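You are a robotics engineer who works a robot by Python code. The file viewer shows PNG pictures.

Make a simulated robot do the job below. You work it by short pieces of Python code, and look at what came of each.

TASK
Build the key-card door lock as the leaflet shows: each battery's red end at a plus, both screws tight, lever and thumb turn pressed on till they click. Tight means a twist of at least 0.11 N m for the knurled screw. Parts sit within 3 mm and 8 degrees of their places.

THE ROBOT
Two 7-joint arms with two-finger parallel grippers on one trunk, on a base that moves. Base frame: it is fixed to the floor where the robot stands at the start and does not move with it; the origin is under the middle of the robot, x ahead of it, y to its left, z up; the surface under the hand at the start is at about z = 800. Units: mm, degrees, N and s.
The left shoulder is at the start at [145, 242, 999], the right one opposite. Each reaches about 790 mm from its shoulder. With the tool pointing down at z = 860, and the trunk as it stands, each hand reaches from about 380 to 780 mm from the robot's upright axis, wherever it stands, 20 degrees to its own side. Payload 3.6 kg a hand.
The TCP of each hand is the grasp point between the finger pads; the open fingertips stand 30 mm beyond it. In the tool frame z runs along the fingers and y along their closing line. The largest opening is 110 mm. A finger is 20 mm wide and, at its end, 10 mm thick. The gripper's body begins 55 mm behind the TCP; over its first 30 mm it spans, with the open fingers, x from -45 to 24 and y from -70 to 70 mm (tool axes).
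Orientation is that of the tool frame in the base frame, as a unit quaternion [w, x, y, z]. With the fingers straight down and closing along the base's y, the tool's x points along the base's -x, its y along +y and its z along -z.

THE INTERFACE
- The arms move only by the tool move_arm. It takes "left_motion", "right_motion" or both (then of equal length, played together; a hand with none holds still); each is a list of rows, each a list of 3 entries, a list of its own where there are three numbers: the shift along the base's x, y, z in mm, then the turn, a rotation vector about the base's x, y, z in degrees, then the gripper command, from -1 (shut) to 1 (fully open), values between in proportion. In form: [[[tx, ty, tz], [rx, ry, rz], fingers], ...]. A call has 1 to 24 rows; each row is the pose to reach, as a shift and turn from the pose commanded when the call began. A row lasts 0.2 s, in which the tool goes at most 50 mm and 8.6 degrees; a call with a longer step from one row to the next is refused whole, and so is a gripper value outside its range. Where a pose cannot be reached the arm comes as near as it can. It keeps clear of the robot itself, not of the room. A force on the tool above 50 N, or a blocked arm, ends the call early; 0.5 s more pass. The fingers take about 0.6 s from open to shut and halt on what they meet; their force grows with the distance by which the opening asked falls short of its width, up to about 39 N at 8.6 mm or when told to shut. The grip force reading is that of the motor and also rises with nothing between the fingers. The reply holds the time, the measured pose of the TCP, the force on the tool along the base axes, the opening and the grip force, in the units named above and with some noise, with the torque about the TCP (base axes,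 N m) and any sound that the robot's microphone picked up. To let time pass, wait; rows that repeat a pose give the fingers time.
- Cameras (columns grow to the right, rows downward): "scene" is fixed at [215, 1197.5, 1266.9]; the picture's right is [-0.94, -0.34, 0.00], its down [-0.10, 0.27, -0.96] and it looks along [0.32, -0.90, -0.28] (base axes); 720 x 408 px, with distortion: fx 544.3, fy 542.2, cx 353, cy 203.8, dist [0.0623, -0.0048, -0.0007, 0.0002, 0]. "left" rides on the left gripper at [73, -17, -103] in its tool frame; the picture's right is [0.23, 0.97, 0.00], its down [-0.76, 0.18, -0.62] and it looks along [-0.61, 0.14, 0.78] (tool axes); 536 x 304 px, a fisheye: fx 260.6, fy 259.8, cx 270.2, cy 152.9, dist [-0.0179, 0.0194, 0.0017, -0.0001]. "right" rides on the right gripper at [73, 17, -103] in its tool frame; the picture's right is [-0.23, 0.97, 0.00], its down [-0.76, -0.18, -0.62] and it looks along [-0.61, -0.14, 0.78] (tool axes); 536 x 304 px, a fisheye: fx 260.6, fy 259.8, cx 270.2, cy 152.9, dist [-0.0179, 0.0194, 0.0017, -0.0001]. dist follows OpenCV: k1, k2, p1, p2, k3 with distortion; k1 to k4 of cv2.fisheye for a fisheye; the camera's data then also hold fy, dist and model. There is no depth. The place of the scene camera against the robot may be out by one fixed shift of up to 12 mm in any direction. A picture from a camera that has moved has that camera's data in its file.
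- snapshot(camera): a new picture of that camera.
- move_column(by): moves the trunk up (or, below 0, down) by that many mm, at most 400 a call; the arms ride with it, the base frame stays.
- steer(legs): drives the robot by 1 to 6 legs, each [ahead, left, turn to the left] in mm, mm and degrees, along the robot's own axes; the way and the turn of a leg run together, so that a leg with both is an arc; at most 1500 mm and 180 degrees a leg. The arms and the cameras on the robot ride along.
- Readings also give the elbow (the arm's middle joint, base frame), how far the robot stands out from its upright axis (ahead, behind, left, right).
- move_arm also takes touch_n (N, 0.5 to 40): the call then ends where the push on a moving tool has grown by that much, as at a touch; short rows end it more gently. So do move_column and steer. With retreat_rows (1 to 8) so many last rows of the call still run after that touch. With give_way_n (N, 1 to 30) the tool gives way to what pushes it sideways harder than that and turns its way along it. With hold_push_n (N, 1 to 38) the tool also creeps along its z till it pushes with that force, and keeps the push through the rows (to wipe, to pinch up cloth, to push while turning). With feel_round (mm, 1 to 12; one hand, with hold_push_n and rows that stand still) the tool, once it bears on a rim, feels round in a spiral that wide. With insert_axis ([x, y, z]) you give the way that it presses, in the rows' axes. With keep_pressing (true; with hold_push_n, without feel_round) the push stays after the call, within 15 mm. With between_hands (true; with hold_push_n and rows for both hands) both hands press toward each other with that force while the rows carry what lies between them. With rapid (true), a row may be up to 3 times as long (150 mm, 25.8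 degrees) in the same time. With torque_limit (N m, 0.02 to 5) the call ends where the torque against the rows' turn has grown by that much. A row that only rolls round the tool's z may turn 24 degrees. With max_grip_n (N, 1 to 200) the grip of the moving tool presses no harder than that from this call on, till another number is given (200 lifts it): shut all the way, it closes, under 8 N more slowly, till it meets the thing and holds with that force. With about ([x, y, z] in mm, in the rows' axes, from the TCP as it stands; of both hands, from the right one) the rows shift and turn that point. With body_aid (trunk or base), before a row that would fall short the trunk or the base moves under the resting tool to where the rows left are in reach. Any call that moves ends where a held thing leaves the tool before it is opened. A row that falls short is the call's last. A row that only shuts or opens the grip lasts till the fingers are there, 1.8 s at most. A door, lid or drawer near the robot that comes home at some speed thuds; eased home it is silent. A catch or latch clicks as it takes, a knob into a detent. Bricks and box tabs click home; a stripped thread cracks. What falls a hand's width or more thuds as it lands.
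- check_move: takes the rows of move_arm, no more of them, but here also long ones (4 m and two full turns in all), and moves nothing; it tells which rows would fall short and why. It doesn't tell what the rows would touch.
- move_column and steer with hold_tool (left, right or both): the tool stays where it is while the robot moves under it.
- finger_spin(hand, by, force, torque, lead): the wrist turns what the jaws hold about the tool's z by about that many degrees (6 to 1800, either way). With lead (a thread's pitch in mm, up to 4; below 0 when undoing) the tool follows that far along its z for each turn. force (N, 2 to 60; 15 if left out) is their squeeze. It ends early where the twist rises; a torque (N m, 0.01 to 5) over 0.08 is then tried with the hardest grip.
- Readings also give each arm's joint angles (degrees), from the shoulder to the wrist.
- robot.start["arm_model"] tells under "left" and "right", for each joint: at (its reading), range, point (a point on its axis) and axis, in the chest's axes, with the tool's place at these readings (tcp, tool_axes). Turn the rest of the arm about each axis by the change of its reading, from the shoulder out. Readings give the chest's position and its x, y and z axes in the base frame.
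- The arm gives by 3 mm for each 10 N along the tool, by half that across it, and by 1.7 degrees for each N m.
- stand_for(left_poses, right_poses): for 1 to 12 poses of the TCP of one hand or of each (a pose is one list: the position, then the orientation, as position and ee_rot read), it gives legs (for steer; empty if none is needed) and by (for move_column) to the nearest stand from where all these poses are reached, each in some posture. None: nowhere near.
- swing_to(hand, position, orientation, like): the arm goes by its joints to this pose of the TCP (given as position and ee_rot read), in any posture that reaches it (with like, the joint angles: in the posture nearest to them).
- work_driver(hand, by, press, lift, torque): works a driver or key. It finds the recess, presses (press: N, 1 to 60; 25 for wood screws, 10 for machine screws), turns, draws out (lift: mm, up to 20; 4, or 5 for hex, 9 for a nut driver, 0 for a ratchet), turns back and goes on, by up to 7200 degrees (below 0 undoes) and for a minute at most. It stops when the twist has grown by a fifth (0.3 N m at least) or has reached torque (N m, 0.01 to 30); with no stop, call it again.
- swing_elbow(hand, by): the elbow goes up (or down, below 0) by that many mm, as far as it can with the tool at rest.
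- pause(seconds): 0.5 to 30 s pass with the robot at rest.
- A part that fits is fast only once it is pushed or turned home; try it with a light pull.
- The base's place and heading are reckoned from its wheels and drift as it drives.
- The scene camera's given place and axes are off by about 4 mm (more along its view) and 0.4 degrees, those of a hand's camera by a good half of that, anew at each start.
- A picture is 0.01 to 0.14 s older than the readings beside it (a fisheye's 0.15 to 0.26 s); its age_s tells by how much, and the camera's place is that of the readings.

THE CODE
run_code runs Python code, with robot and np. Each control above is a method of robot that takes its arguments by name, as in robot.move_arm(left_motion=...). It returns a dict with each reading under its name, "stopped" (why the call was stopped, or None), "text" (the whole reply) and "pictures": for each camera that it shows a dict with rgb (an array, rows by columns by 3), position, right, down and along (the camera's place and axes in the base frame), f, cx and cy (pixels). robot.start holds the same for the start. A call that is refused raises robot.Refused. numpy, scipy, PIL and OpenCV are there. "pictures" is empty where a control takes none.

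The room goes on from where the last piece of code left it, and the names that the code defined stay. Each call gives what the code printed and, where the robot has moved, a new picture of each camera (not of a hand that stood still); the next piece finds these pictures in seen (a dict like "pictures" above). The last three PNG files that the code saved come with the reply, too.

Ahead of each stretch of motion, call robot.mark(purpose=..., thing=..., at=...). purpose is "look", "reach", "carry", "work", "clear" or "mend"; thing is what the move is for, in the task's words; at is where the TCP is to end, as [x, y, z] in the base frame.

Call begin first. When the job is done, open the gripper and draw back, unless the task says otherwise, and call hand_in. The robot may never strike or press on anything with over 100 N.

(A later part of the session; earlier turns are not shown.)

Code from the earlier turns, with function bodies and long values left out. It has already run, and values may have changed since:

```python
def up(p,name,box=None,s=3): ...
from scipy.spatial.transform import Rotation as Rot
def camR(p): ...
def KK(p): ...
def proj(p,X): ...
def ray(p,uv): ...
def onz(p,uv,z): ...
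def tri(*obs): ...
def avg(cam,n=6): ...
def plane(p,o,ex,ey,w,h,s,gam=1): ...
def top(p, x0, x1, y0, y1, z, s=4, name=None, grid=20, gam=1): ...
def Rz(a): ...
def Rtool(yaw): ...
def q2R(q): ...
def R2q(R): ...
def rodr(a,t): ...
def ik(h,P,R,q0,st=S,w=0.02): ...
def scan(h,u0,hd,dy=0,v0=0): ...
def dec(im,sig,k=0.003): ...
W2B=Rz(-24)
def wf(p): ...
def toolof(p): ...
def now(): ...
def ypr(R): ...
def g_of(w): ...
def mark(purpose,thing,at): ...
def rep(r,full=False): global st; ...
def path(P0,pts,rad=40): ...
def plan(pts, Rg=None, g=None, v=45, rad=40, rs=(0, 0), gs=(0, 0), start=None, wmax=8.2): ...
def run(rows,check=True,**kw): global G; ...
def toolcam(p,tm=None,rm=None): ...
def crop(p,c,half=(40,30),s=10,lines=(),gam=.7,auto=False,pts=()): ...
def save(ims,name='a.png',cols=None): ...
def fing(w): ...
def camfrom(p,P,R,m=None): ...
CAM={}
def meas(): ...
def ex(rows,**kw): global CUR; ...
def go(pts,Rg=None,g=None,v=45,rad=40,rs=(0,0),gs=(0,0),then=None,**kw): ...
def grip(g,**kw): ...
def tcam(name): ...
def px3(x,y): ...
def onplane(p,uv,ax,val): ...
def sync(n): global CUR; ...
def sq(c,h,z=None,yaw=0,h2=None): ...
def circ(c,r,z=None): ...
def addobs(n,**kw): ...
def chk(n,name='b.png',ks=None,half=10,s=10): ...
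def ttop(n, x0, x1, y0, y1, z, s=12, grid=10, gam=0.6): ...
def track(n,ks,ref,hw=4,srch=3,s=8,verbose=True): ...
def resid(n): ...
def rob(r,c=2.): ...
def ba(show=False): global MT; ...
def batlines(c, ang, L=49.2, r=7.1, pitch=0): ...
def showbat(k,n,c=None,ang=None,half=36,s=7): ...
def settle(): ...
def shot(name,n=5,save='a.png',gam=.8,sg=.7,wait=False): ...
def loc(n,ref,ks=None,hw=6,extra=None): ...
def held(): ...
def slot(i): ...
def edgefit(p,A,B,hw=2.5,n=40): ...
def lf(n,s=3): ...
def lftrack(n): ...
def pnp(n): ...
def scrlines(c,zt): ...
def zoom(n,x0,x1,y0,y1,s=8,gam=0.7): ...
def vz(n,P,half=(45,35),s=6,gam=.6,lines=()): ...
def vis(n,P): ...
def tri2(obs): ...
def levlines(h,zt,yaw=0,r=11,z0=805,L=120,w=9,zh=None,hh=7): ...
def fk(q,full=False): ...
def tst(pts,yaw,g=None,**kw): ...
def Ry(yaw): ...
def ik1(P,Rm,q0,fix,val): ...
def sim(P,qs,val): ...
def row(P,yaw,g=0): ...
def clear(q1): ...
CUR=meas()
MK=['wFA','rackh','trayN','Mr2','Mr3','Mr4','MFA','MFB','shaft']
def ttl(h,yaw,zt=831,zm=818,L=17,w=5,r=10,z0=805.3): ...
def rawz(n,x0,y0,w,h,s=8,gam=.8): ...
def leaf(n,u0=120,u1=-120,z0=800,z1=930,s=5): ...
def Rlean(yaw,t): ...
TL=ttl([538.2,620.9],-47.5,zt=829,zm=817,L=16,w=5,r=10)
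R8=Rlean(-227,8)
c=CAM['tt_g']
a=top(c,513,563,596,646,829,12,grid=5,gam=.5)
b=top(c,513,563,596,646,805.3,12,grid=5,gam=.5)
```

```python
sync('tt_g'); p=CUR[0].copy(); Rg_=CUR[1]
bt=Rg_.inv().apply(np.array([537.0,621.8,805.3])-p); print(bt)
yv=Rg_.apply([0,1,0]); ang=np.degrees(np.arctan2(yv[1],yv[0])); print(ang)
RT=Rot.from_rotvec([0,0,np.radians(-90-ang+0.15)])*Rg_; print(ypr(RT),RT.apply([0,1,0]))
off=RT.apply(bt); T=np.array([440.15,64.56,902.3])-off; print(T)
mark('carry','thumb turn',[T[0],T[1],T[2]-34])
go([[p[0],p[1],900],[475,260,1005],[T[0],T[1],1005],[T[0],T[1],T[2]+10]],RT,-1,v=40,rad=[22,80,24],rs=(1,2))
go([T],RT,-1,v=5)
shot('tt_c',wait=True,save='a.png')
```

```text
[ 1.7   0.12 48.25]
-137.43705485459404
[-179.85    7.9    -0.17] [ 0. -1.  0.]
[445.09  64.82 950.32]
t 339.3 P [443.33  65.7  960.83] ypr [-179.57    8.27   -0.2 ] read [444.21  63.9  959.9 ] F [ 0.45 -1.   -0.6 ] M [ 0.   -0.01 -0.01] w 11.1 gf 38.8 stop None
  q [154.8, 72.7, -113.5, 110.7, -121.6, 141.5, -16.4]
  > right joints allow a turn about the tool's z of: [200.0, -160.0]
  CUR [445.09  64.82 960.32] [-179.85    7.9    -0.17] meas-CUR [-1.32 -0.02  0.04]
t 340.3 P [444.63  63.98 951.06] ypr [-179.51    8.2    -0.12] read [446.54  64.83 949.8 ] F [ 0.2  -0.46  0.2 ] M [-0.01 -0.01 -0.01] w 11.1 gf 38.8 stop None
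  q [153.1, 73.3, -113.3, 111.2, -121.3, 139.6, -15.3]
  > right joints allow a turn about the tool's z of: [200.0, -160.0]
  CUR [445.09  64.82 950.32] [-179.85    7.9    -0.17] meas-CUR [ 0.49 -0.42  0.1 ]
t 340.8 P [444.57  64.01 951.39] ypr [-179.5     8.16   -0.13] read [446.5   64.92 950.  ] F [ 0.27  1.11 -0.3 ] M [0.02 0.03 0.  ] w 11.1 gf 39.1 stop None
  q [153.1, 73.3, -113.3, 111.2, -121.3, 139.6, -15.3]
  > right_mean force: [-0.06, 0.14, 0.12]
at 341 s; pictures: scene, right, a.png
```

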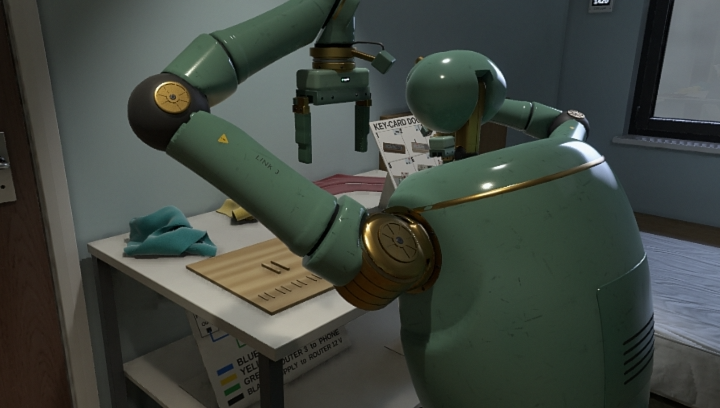

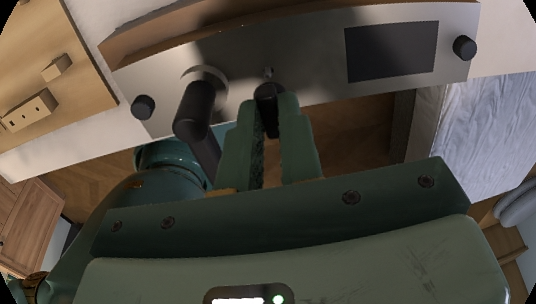

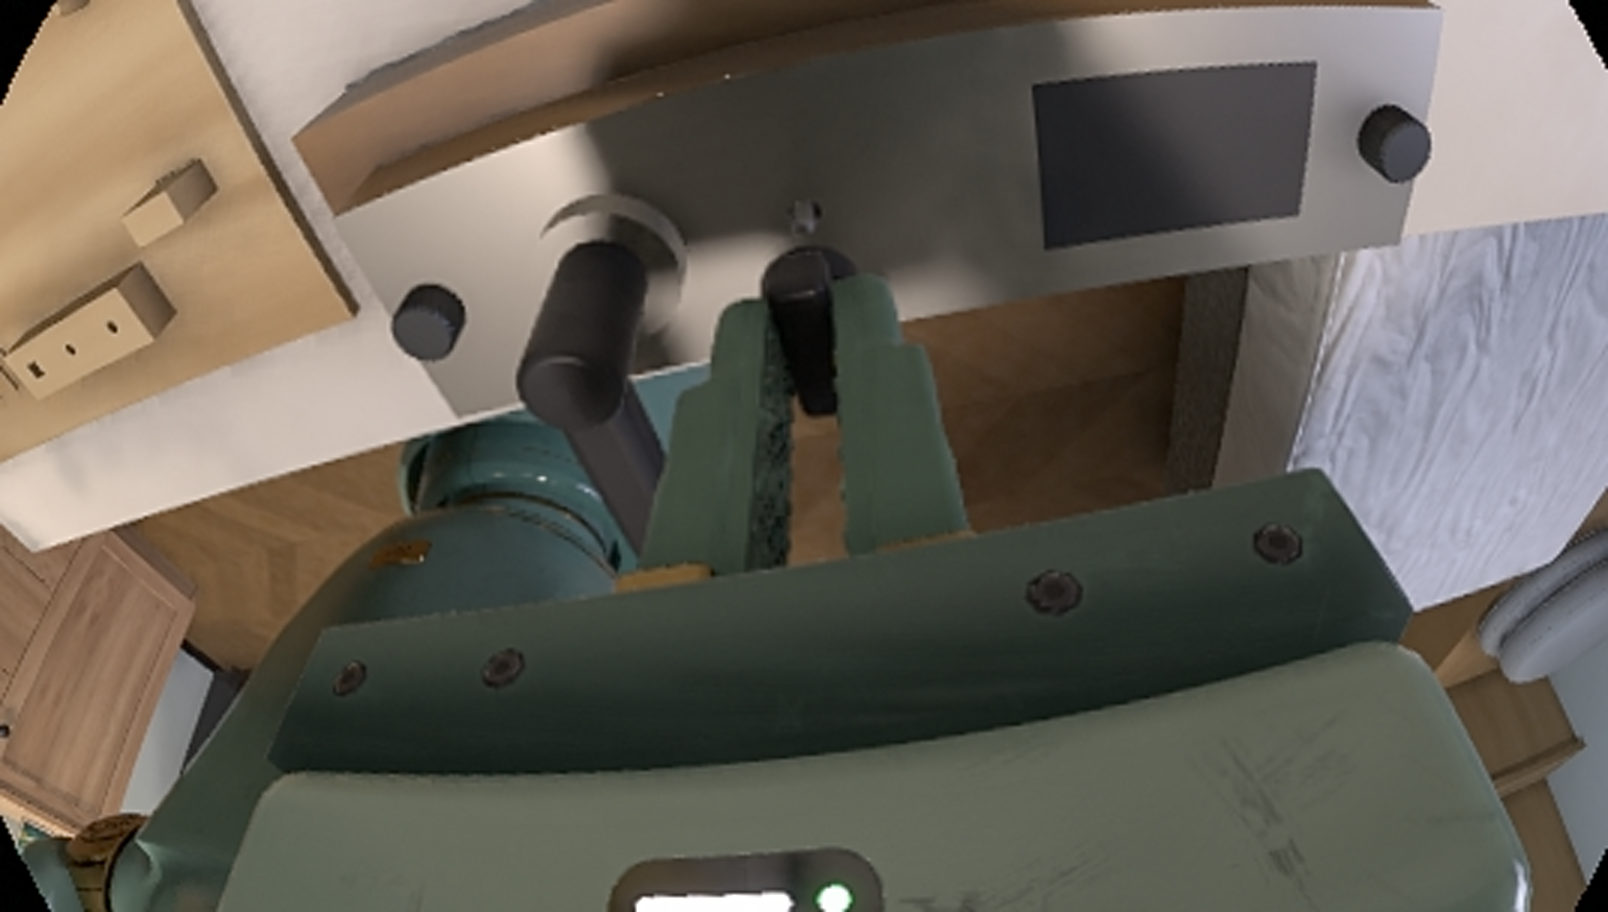

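```python
loc('tt_c','mid',MK); h=held(); print(h)
a=top(CAM['tt_c'],425,455,50,80,875.3,18,grid=5,gam=.5)
b=top(CAM['tt_c'],425,455,50,80,h[2],18,grid=5,gam=.5)
c_=top(CAM['lv_pull'],425,455,50,80,875.3,18,grid=5,gam=.5)
ims=[a,b,c_]+[top(CAM[n],425,455,50,80,875.3,18,grid=5,gam=.6) for n in ['hub_in','sp_in','b2_c']]
save(ims,'c.png',3)
```

```text
loc tt_c [445.02  64.38 949.97] [-179.54    8.16   -0.18] d [-0.4  -0.18 -0.64 -0.05  0.   -0.04] {'wFA': 0.3, 'rackh': 0.3, 'trayN': 0.1, 'Mr2': 0.1, 'Mr3': 0.2, 'Mr4': 0.3, 'MFA': 1.6}
[439.86  64.12 901.97]
at 341 s; pictures: c.png
```

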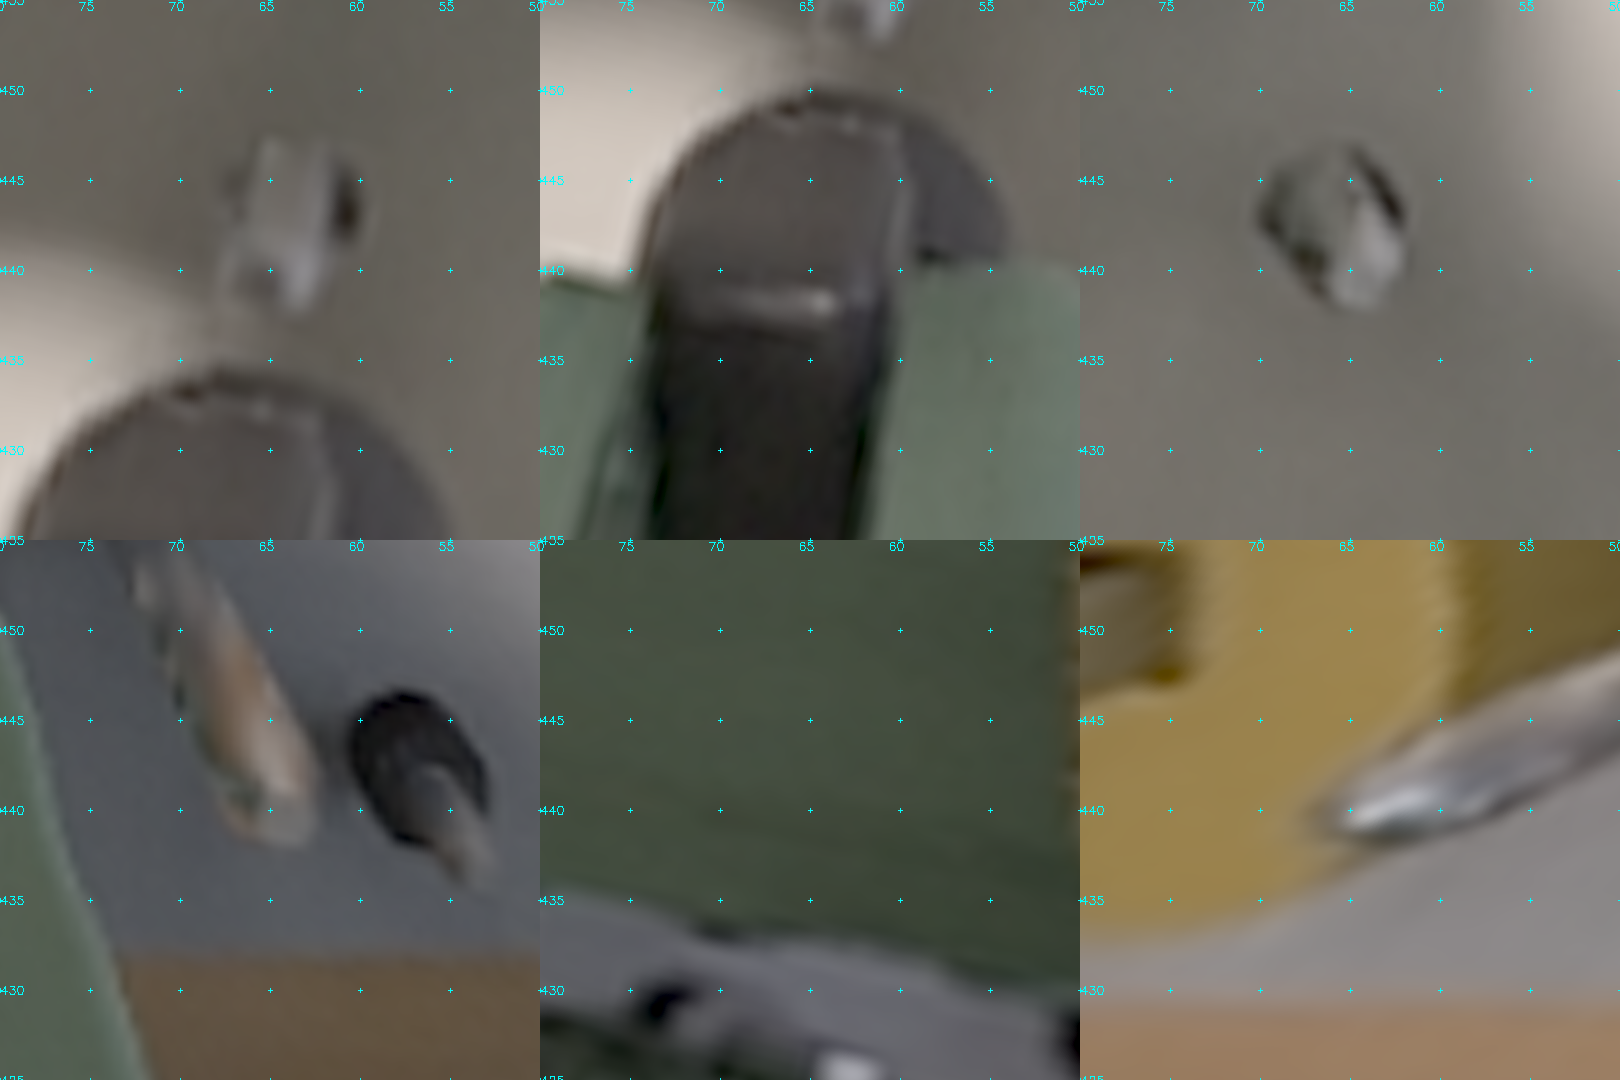

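```python
off=RT.apply(bt); T=np.array([440.0,64.8,880.0])-off
go([T+[0,0,12],T],RT,-1,v=6,rad=3)
shot('tt_p',wait=True,save='a.png')
loc('tt_p','mid',MK); print(held())
```

```text
t 342.5 P [443.66  64.66 927.64] ypr [179.91   7.89   0.16] read [444.72  65.22 926.6 ] F [ 0.09  0.04 -0.2 ] M [-0.01  0.01 -0.02] w 11.1 gf 38.8 stop None
  q [149.3, 75.1, -112.3, 113.3, -120.3, 134.9, -11.4]
  > right joints allow a turn about the tool's z of: [190.0, -160.0]
  CUR [444.94  65.06 928.02] [-179.85    7.9    -0.17] meas-CUR [-0.75 -0.12 -0.9 ]
t 343.0 P [443.61  64.66 927.59] ypr [179.91   7.93   0.15] read [444.63  65.18 926.5 ] F [-0.3  -0.79 -0.3 ] M [-0.03 -0.    0.01] w 11.1 gf 38.9 stop None
  q [149.3, 75.1, -112.3, 113.3, -120.4, 134.9, -11.4]
  > right_mean force: [0.15, -0.36, -0.07]


loc tt_p [444.51  64.52 927.09] [179.88   7.96   0.24] d [ 0.18 -0.44 -0.2   0.08  0.03 -0.03] {'wFA': 0.1, 'rackh': 0.1, 'trayN': 0.3, 'Mr2': 0.2, 'Mr3': 0.1, 'Mr4': 0.3}
[439.52  64.59 879.07]
at 343 s; pictures: scene, right, a.png
```

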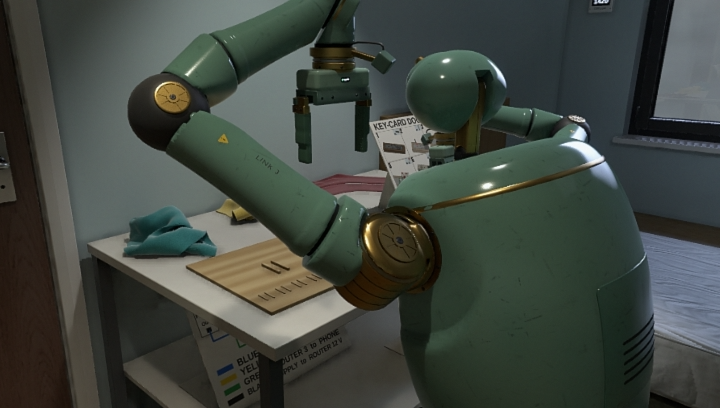

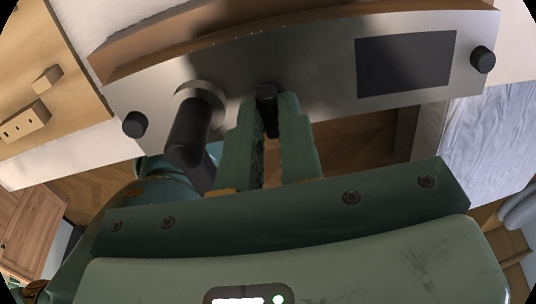

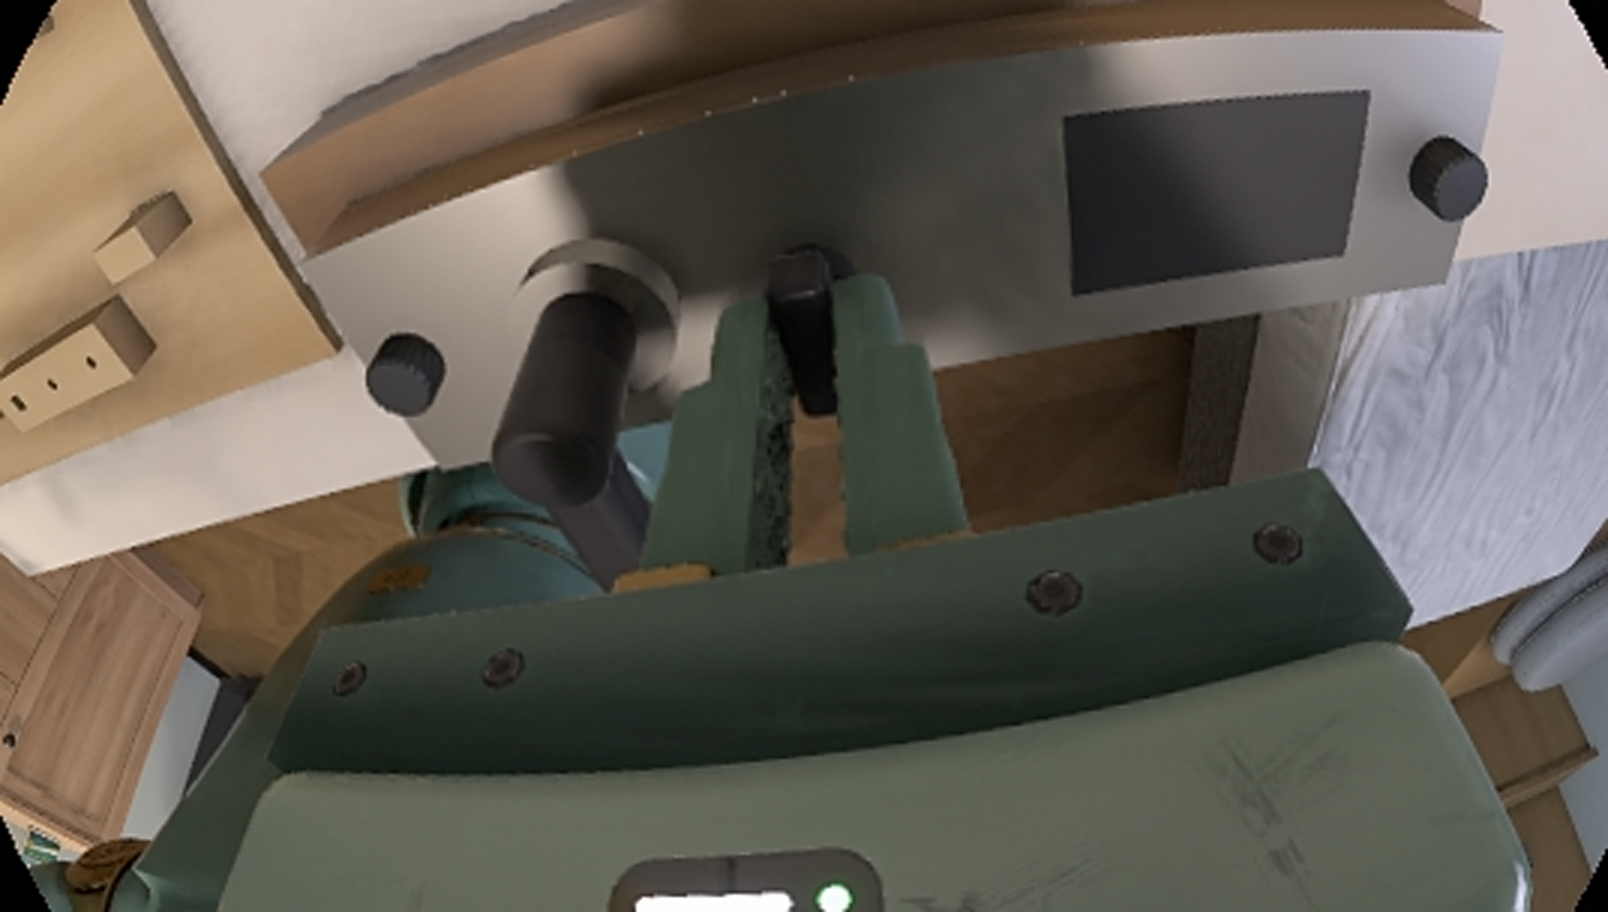

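```python
p=CUR[0].copy(); tx,ty=p[0]+0.45,p[1]+0.15
go([[tx,ty,p[2]-2.5],[tx,ty,p[2]-12.3]],None,-1,v=2.5,rad=1,touch_n=5)
shot('tt_in',wait=True,save='a.png')
loc('tt_in','mid',MK); print(held())
```

```text
t 344.6 P [443.58  64.85 916.73] ypr [179.92   7.95   0.14] read [445.63  64.64 916.5 ] F [-0.13 -1.92  2.6 ] M [-0.12 -0.01  0.01] w 11.1 gf 39.3 stop None
  q [147.4, 75.5, -112.0, 114.1, -120.0, 132.6, -9.6]
  > right joints allow a turn about the tool's z of: [200.0, -160.0]
  CUR [444.96  64.67 914.79] [179.88   7.96   0.24] meas-CUR [-0.36  0.08  1.83]
t 345.1 P [443.68  64.88 916.74] ypr [179.94   7.97   0.07] read [445.68  64.78 916.5 ] F [ 0.73 -2.63  2.8 ] M [-0.1  -0.01  0.02] w 11.1 gf 39.0 stop None
  q [147.5, 75.4, -112.1, 114.1, -120.0, 132.7, -9.6]
  > right_mean force: [-0.15, -2.42, 2.42]


loc tt_in [445.09  65.49 916.28] [179.9    7.94   0.1 ] d [ 0.34  0.7   0.11  0.03 -0.03 -0.03] {'wFA': 0.2, 'trayN': 0.4, 'Mr2': 0.2, 'Mr3': 0.3, 'Mr4': 0.4}
[440.11  65.45 868.26]
at 345 s; pictures: scene, right, a.png
```

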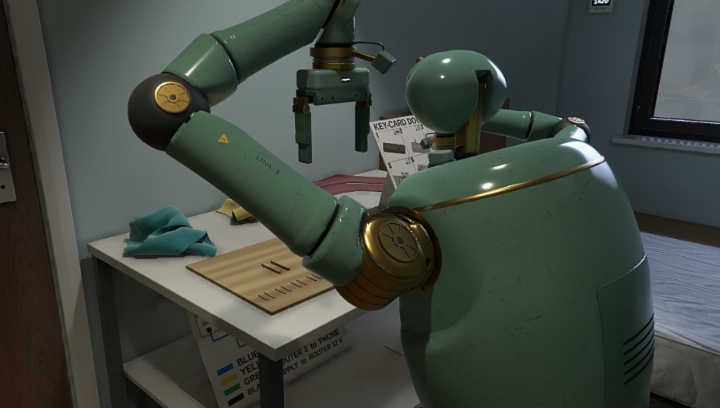

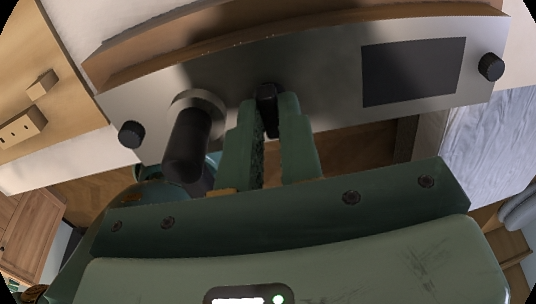

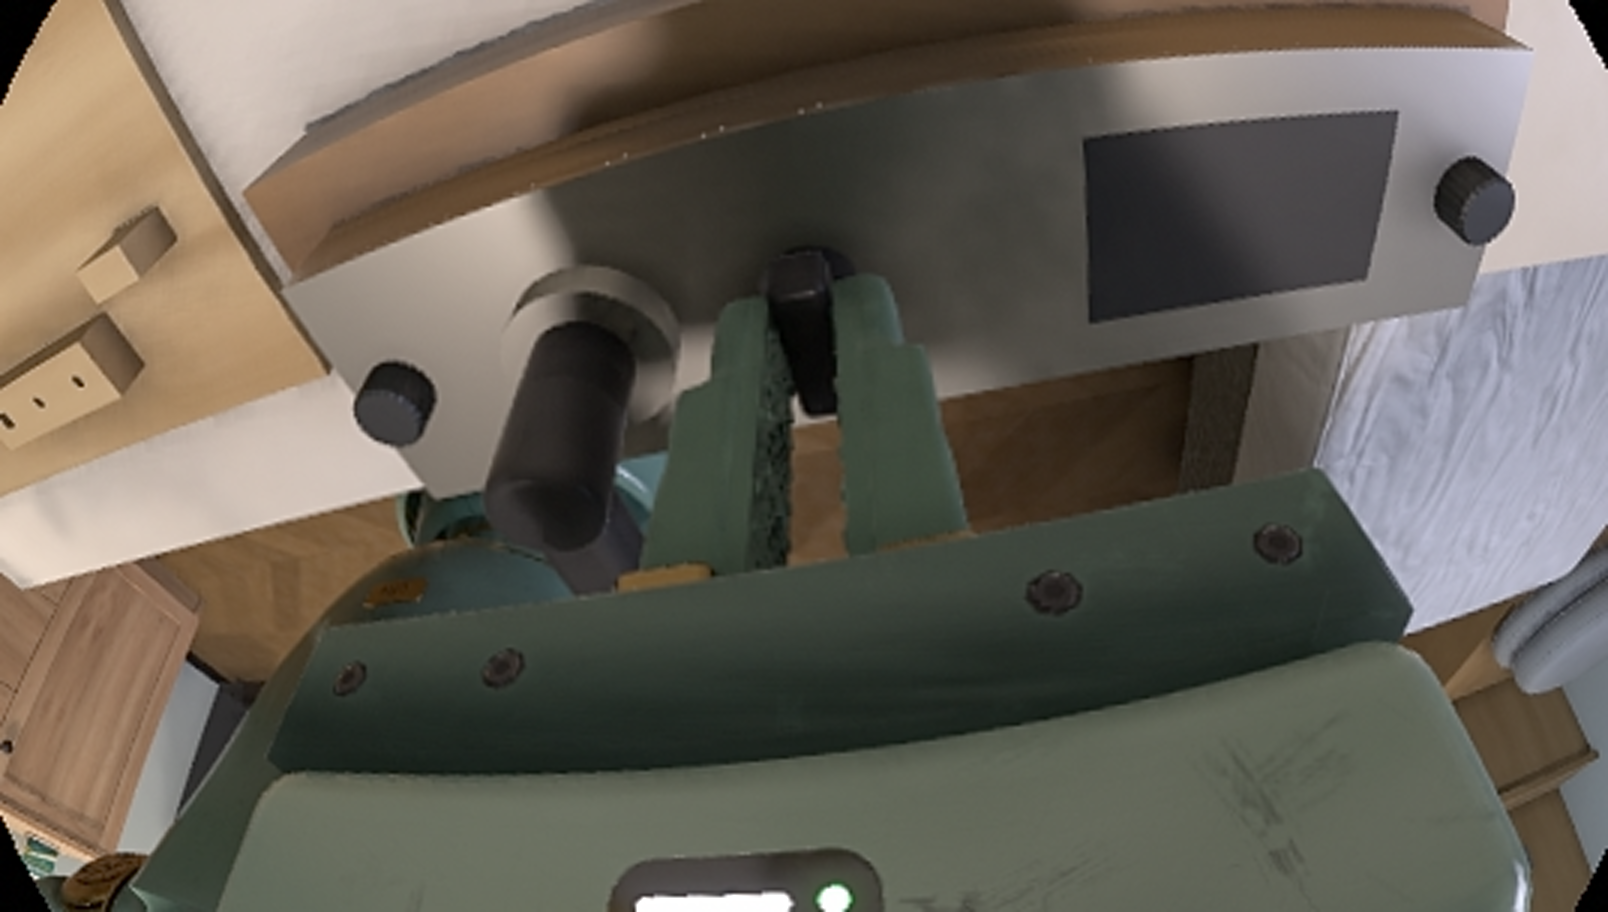

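```python
p=CUR[0].copy()
mark('work','thumb turn',[p[0],p[1]-0.4,p[2]-1])
dv=W2B.apply([0.1,-0.45,0])
rows=[[[float(dv[0]),float(dv[1]),-z],[0,0,0],-1] for z in (1,2,3,4,5,5.8,5.8,5.8)]
r=robot.move_arm(right_motion=rows,touch_n=30); rep(r)
```

```text
t 346.9 P [444.24  64.95 916.89] ypr [179.87   7.8    0.12] read [445.67  65.54 914.9 ] F [ 1.2 -2.2 14.2] M [0.04 0.14 0.  ] w 11.1 gf 39.5 stop None
  q [147.1, 75.6, -112.0, 113.9, -120.1, 132.4, -9.8]
  > right_mean force: [-0.34, -1.97, 14.37]
  > right joints allow a turn about the tool's z of: [200.0, -160.0]
  > heard: snap
at 347 s; pictures: scene
```

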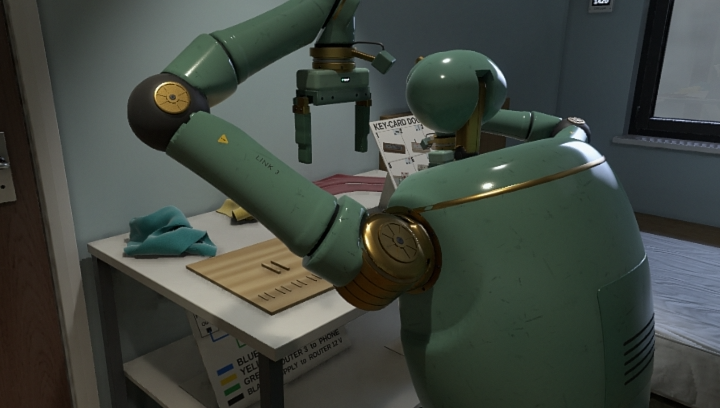

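```python
rows=[[[0,-0.15,z],[0,0,0],-1] for z in (3,5.8,7.7,7.7,7.7)]
r=robot.move_arm(right_motion=rows); rep(r)
shot('tt_pull',wait=False,save='a.png')
loc('tt_pull','mid',MK); print(held())
```

```text
t 348.0 P [444.33  64.92 916.89] ypr [179.87   7.85   0.19] read [445.71  65.45 914.9 ] F [-1.64  1.46 -4.5 ] M [ 0.08 -0.01 -0.02] w 11.1 gf 38.9 stop None
  q [147.2, 75.6, -111.9, 114.0, -120.1, 132.6, -9.9]
  > right_mean force: [-0.39, 1.88, -4.81]
  > right joints allow a turn about the tool's z of: [190.0, -160.0]


loc tt_pull [445.24  64.78 915.3 ] [179.92   7.82   0.23] d [ 0.2  -0.47 -0.69  0.05 -0.03  0.05] {'wFA': 0.5, 'trayN': 0.5, 'Mr2': 0.1, 'Mr3': 0.3, 'Mr4': 0.4}
[440.36  64.85 867.27]
at 348 s; pictures: scene, a.png
```

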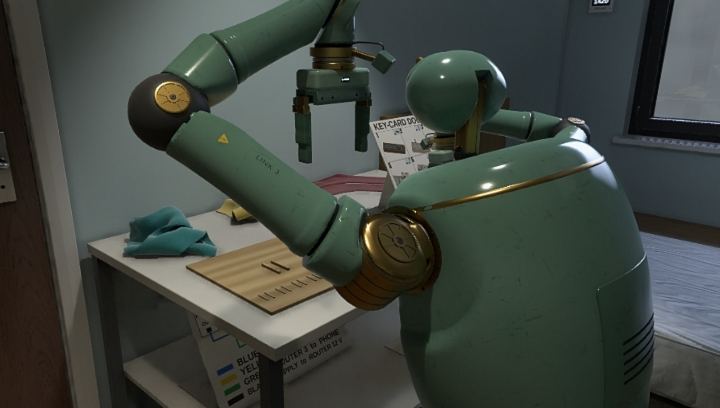

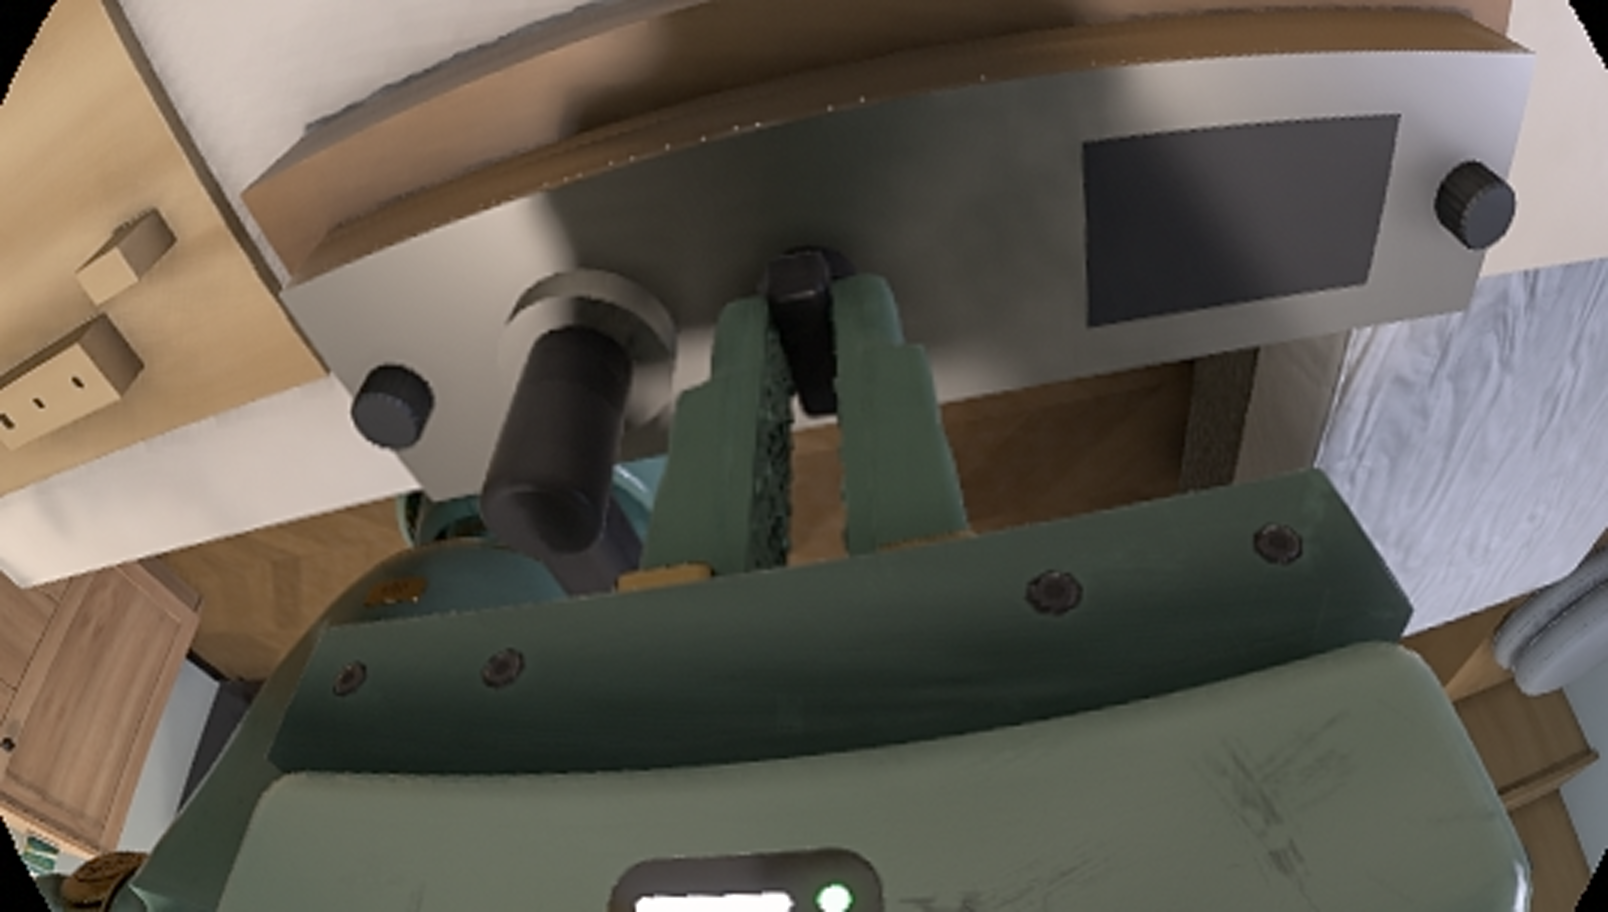

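```python
G=-1
mark('clear','thumb turn',[450,95,1060])
grip(g_of(22))
p=CUR[0].copy()
go([[p[0],p[1],985],[450,95,1060]],-180,1,v=26,rad=20,rs=(2,0),gs=(2,0))
shot('fin',wait=True,save='a.png')
```

```text
t 349.4 P [443.6   66.38 916.52] ypr [-179.99    7.83    0.05] read [445.55  66.8  917.  ] F [ 0.25  0.66 -0.2 ] M [ 0.03  0.03 -0.02] w 21.8 gf 0.0 stop None
  q [147.2, 75.5, -111.8, 114.1, -120.1, 132.7, -9.7]
  > right_mean force: [-0.26, -0.47, -0.41]
  > right joints allow a turn about the tool's z of: [190.0, -160.0]
  CUR [445.24  64.78 915.3 ] [179.92   7.82   0.23] meas-CUR [-0.66  1.8   1.46]
t 351.6 P [ 447.7    95.73 1064.82] ypr [179.91  -0.1   -0.17] read [ 449.63   96.97 1063.7 ] F [-0.15  0.59 -0.3 ] M [-0.    0.01  0.03] w 109.7 gf 0.1 stop None
  q [163.5, 64.2, -107.2, 104.2, -122.6, 151.1, -19.6]
  > right joints allow a turn about the tool's z of: [200.0, -150.0]
  CUR [ 450.   95. 1060.] [-180.    0.   -0.] meas-CUR [-1.33  1.35  4.26]
t 352.1 P [ 447.87   95.8  1064.83] ypr [179.93  -0.09  -0.17] read [ 449.82   97.05 1063.6 ] F [0.9  0.18 0.2 ] M [-0.01  0.01 -0.02] w 109.7 gf 0.1 stop None
  q [163.5, 64.2, -107.2, 104.2, -122.6, 151.0, -19.6]
  > right_mean force: [-0.17, 0.14, -0.17]
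at 352 s; pictures: scene, right, a.png
```

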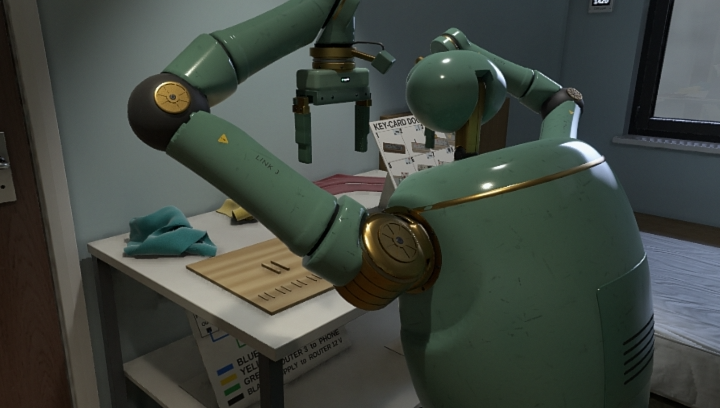

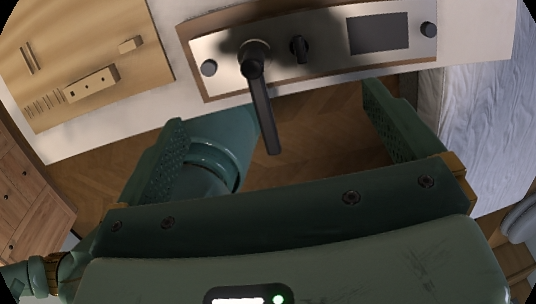

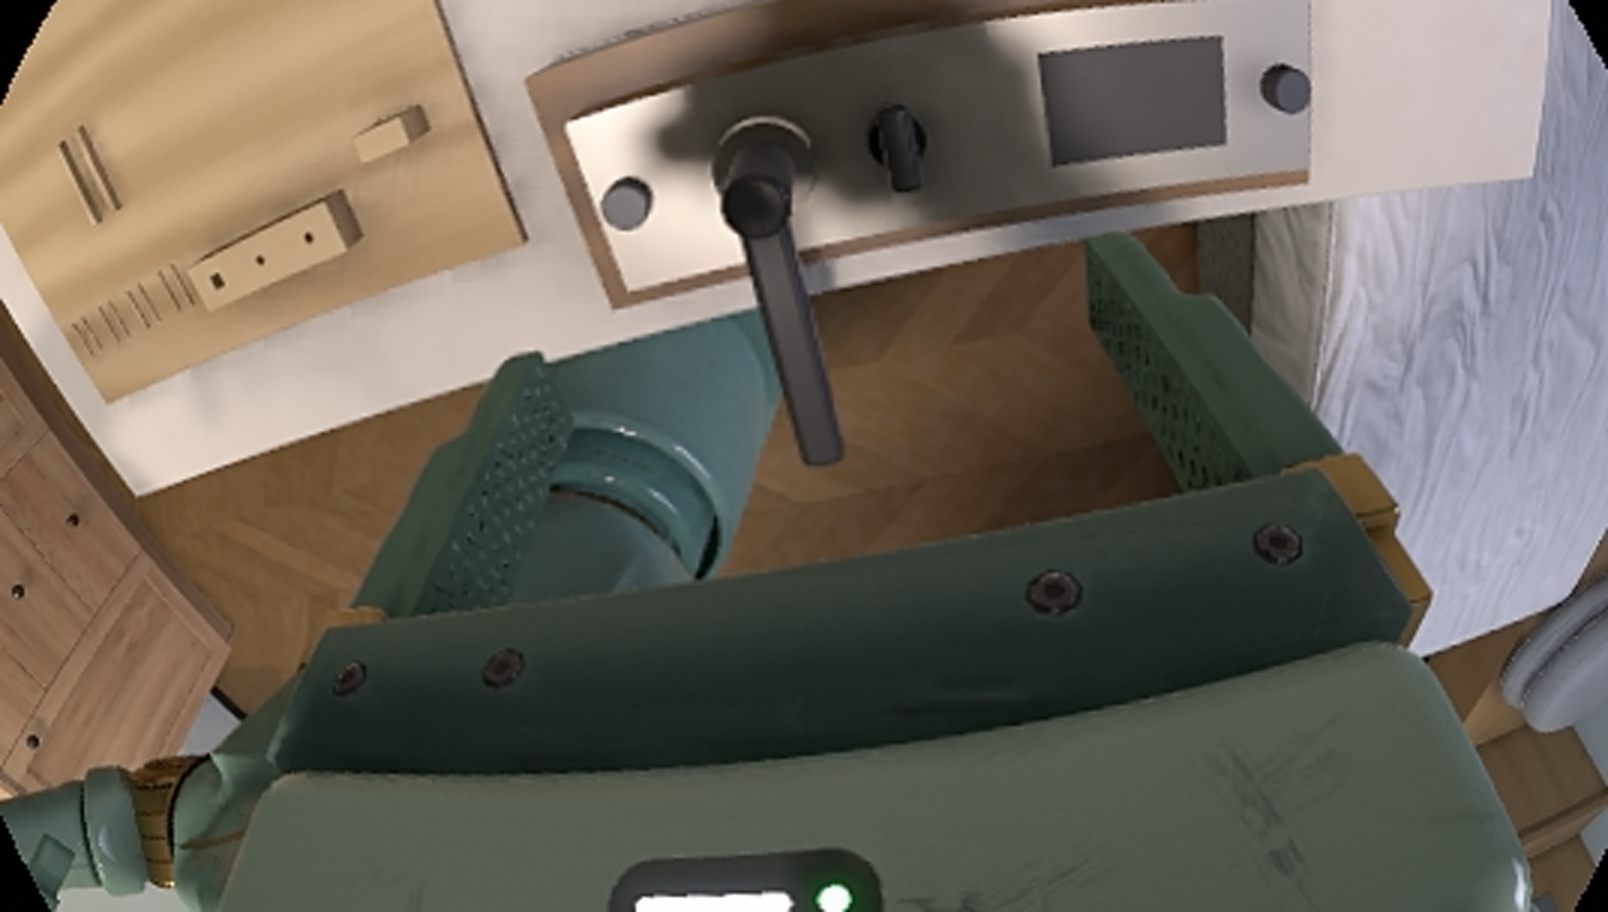

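```python
loc('fin','mid',MK)
a=top(CAM['fin'],315,465,85,150,916,6,grid=10,gam=.55)
b=top(CAM['fin'],415,465,40,90,891,12,grid=5,gam=.5)
SA=scrlines([439.86,172.73],878.5); SB=scrlines([440.43,-103.87],878.5)
LL=levlines([440.05,116.6],920.5,L=114,w=8,zh=912,z0=877.3)
save([a,b],'c.png')
save([vz('tt_p',[439.9,172.7,873],(22,22),10,lines=SA),vz('tt_p',[440.4,-103.9,873],(22,22),10,lines=SB),vz('tt_c',[440,116.6,900],(44,44),5,lines=LL)],'d.png')
print('A',tri2([('fin',px3(624,206)),('mid',px3(433,325)),('s1_t',px3(157,634)),('lv_c',px3(613,256))]))
print('B',tri2([('fin',px3(1291,91)),('mid',px3(1266,155)),('s1_t',px3(812,346)),('lv_p',px3(1552,151))]))
```

```text
loc fin [ 449.08   96.32 1062.81] [179.91  -0.11  -0.18] d [-0.05  0.25 -0.35 -0.01 -0.02 -0.01] {'wFA': 0.3, 'rackh': 0.1, 'trayN': 0.7, 'Mr2': 0.2, 'Mr3': 0.1, 'Mr4': 0.0}
A (array([440.43, 173.09, 877.94]), [0.32, 0.79, 1.3, 0.33])
B (array([ 440.79, -102.69,  878.35]), [0.57, 0.19, 0.44, 0.39])
at 352 s; pictures: c.png, d.png
```

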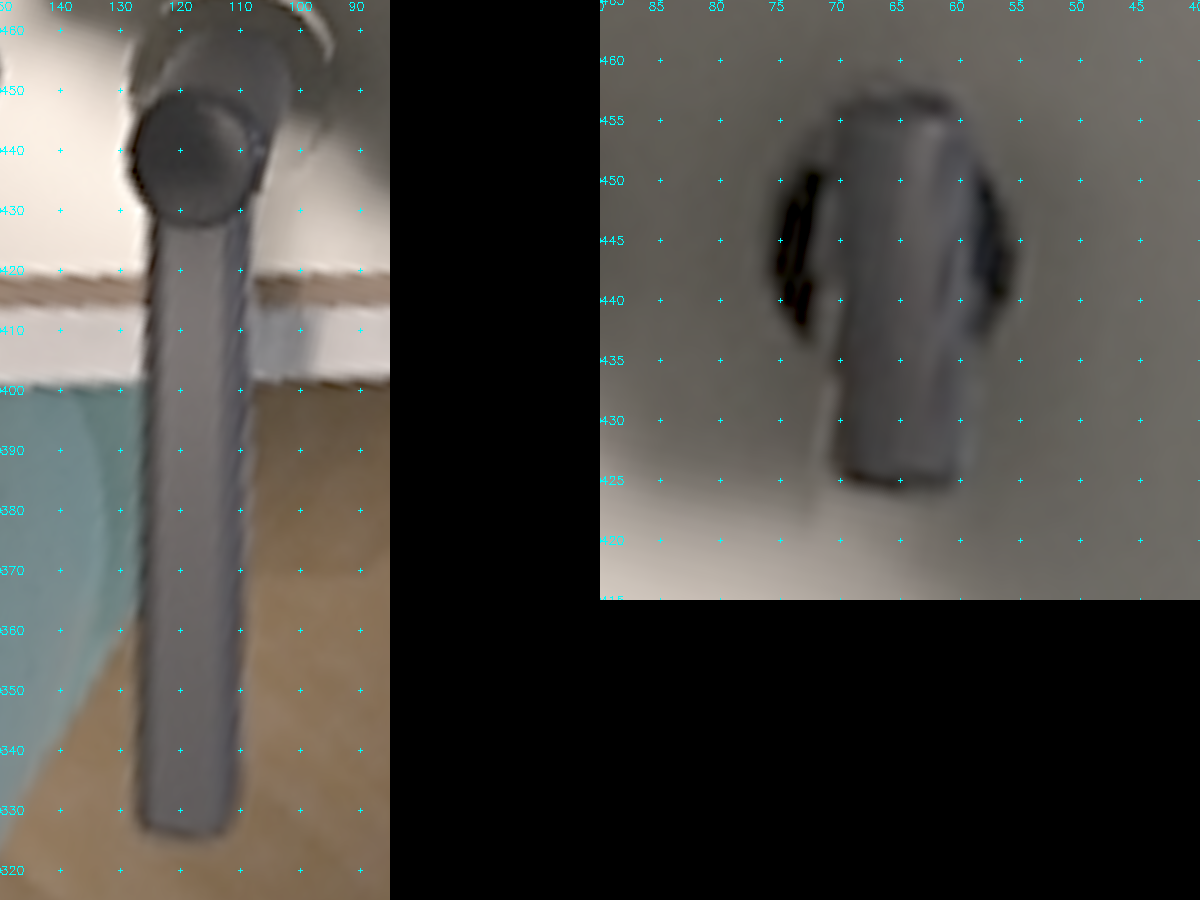

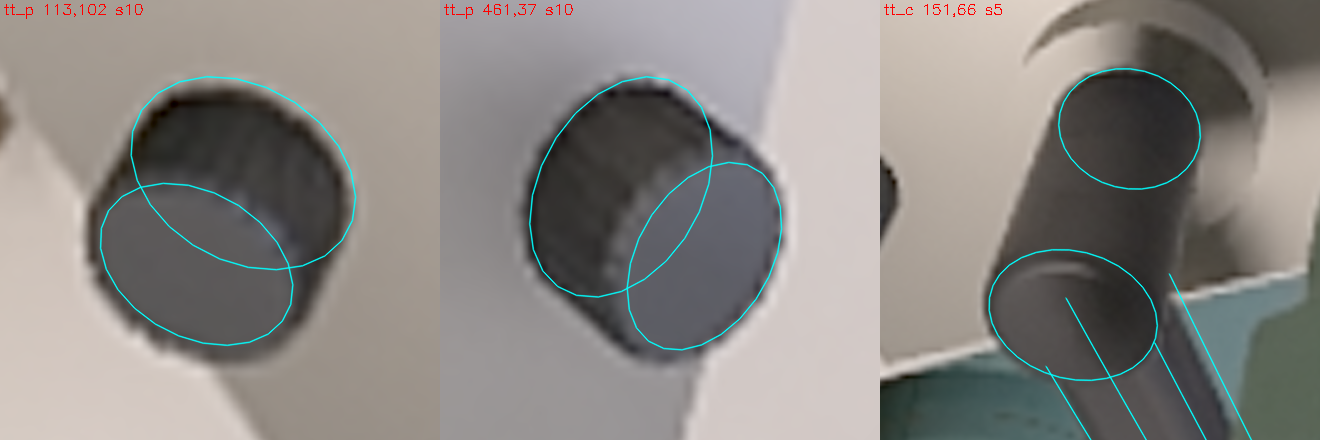

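Request:
hand_in()

```text
Handed in.
```

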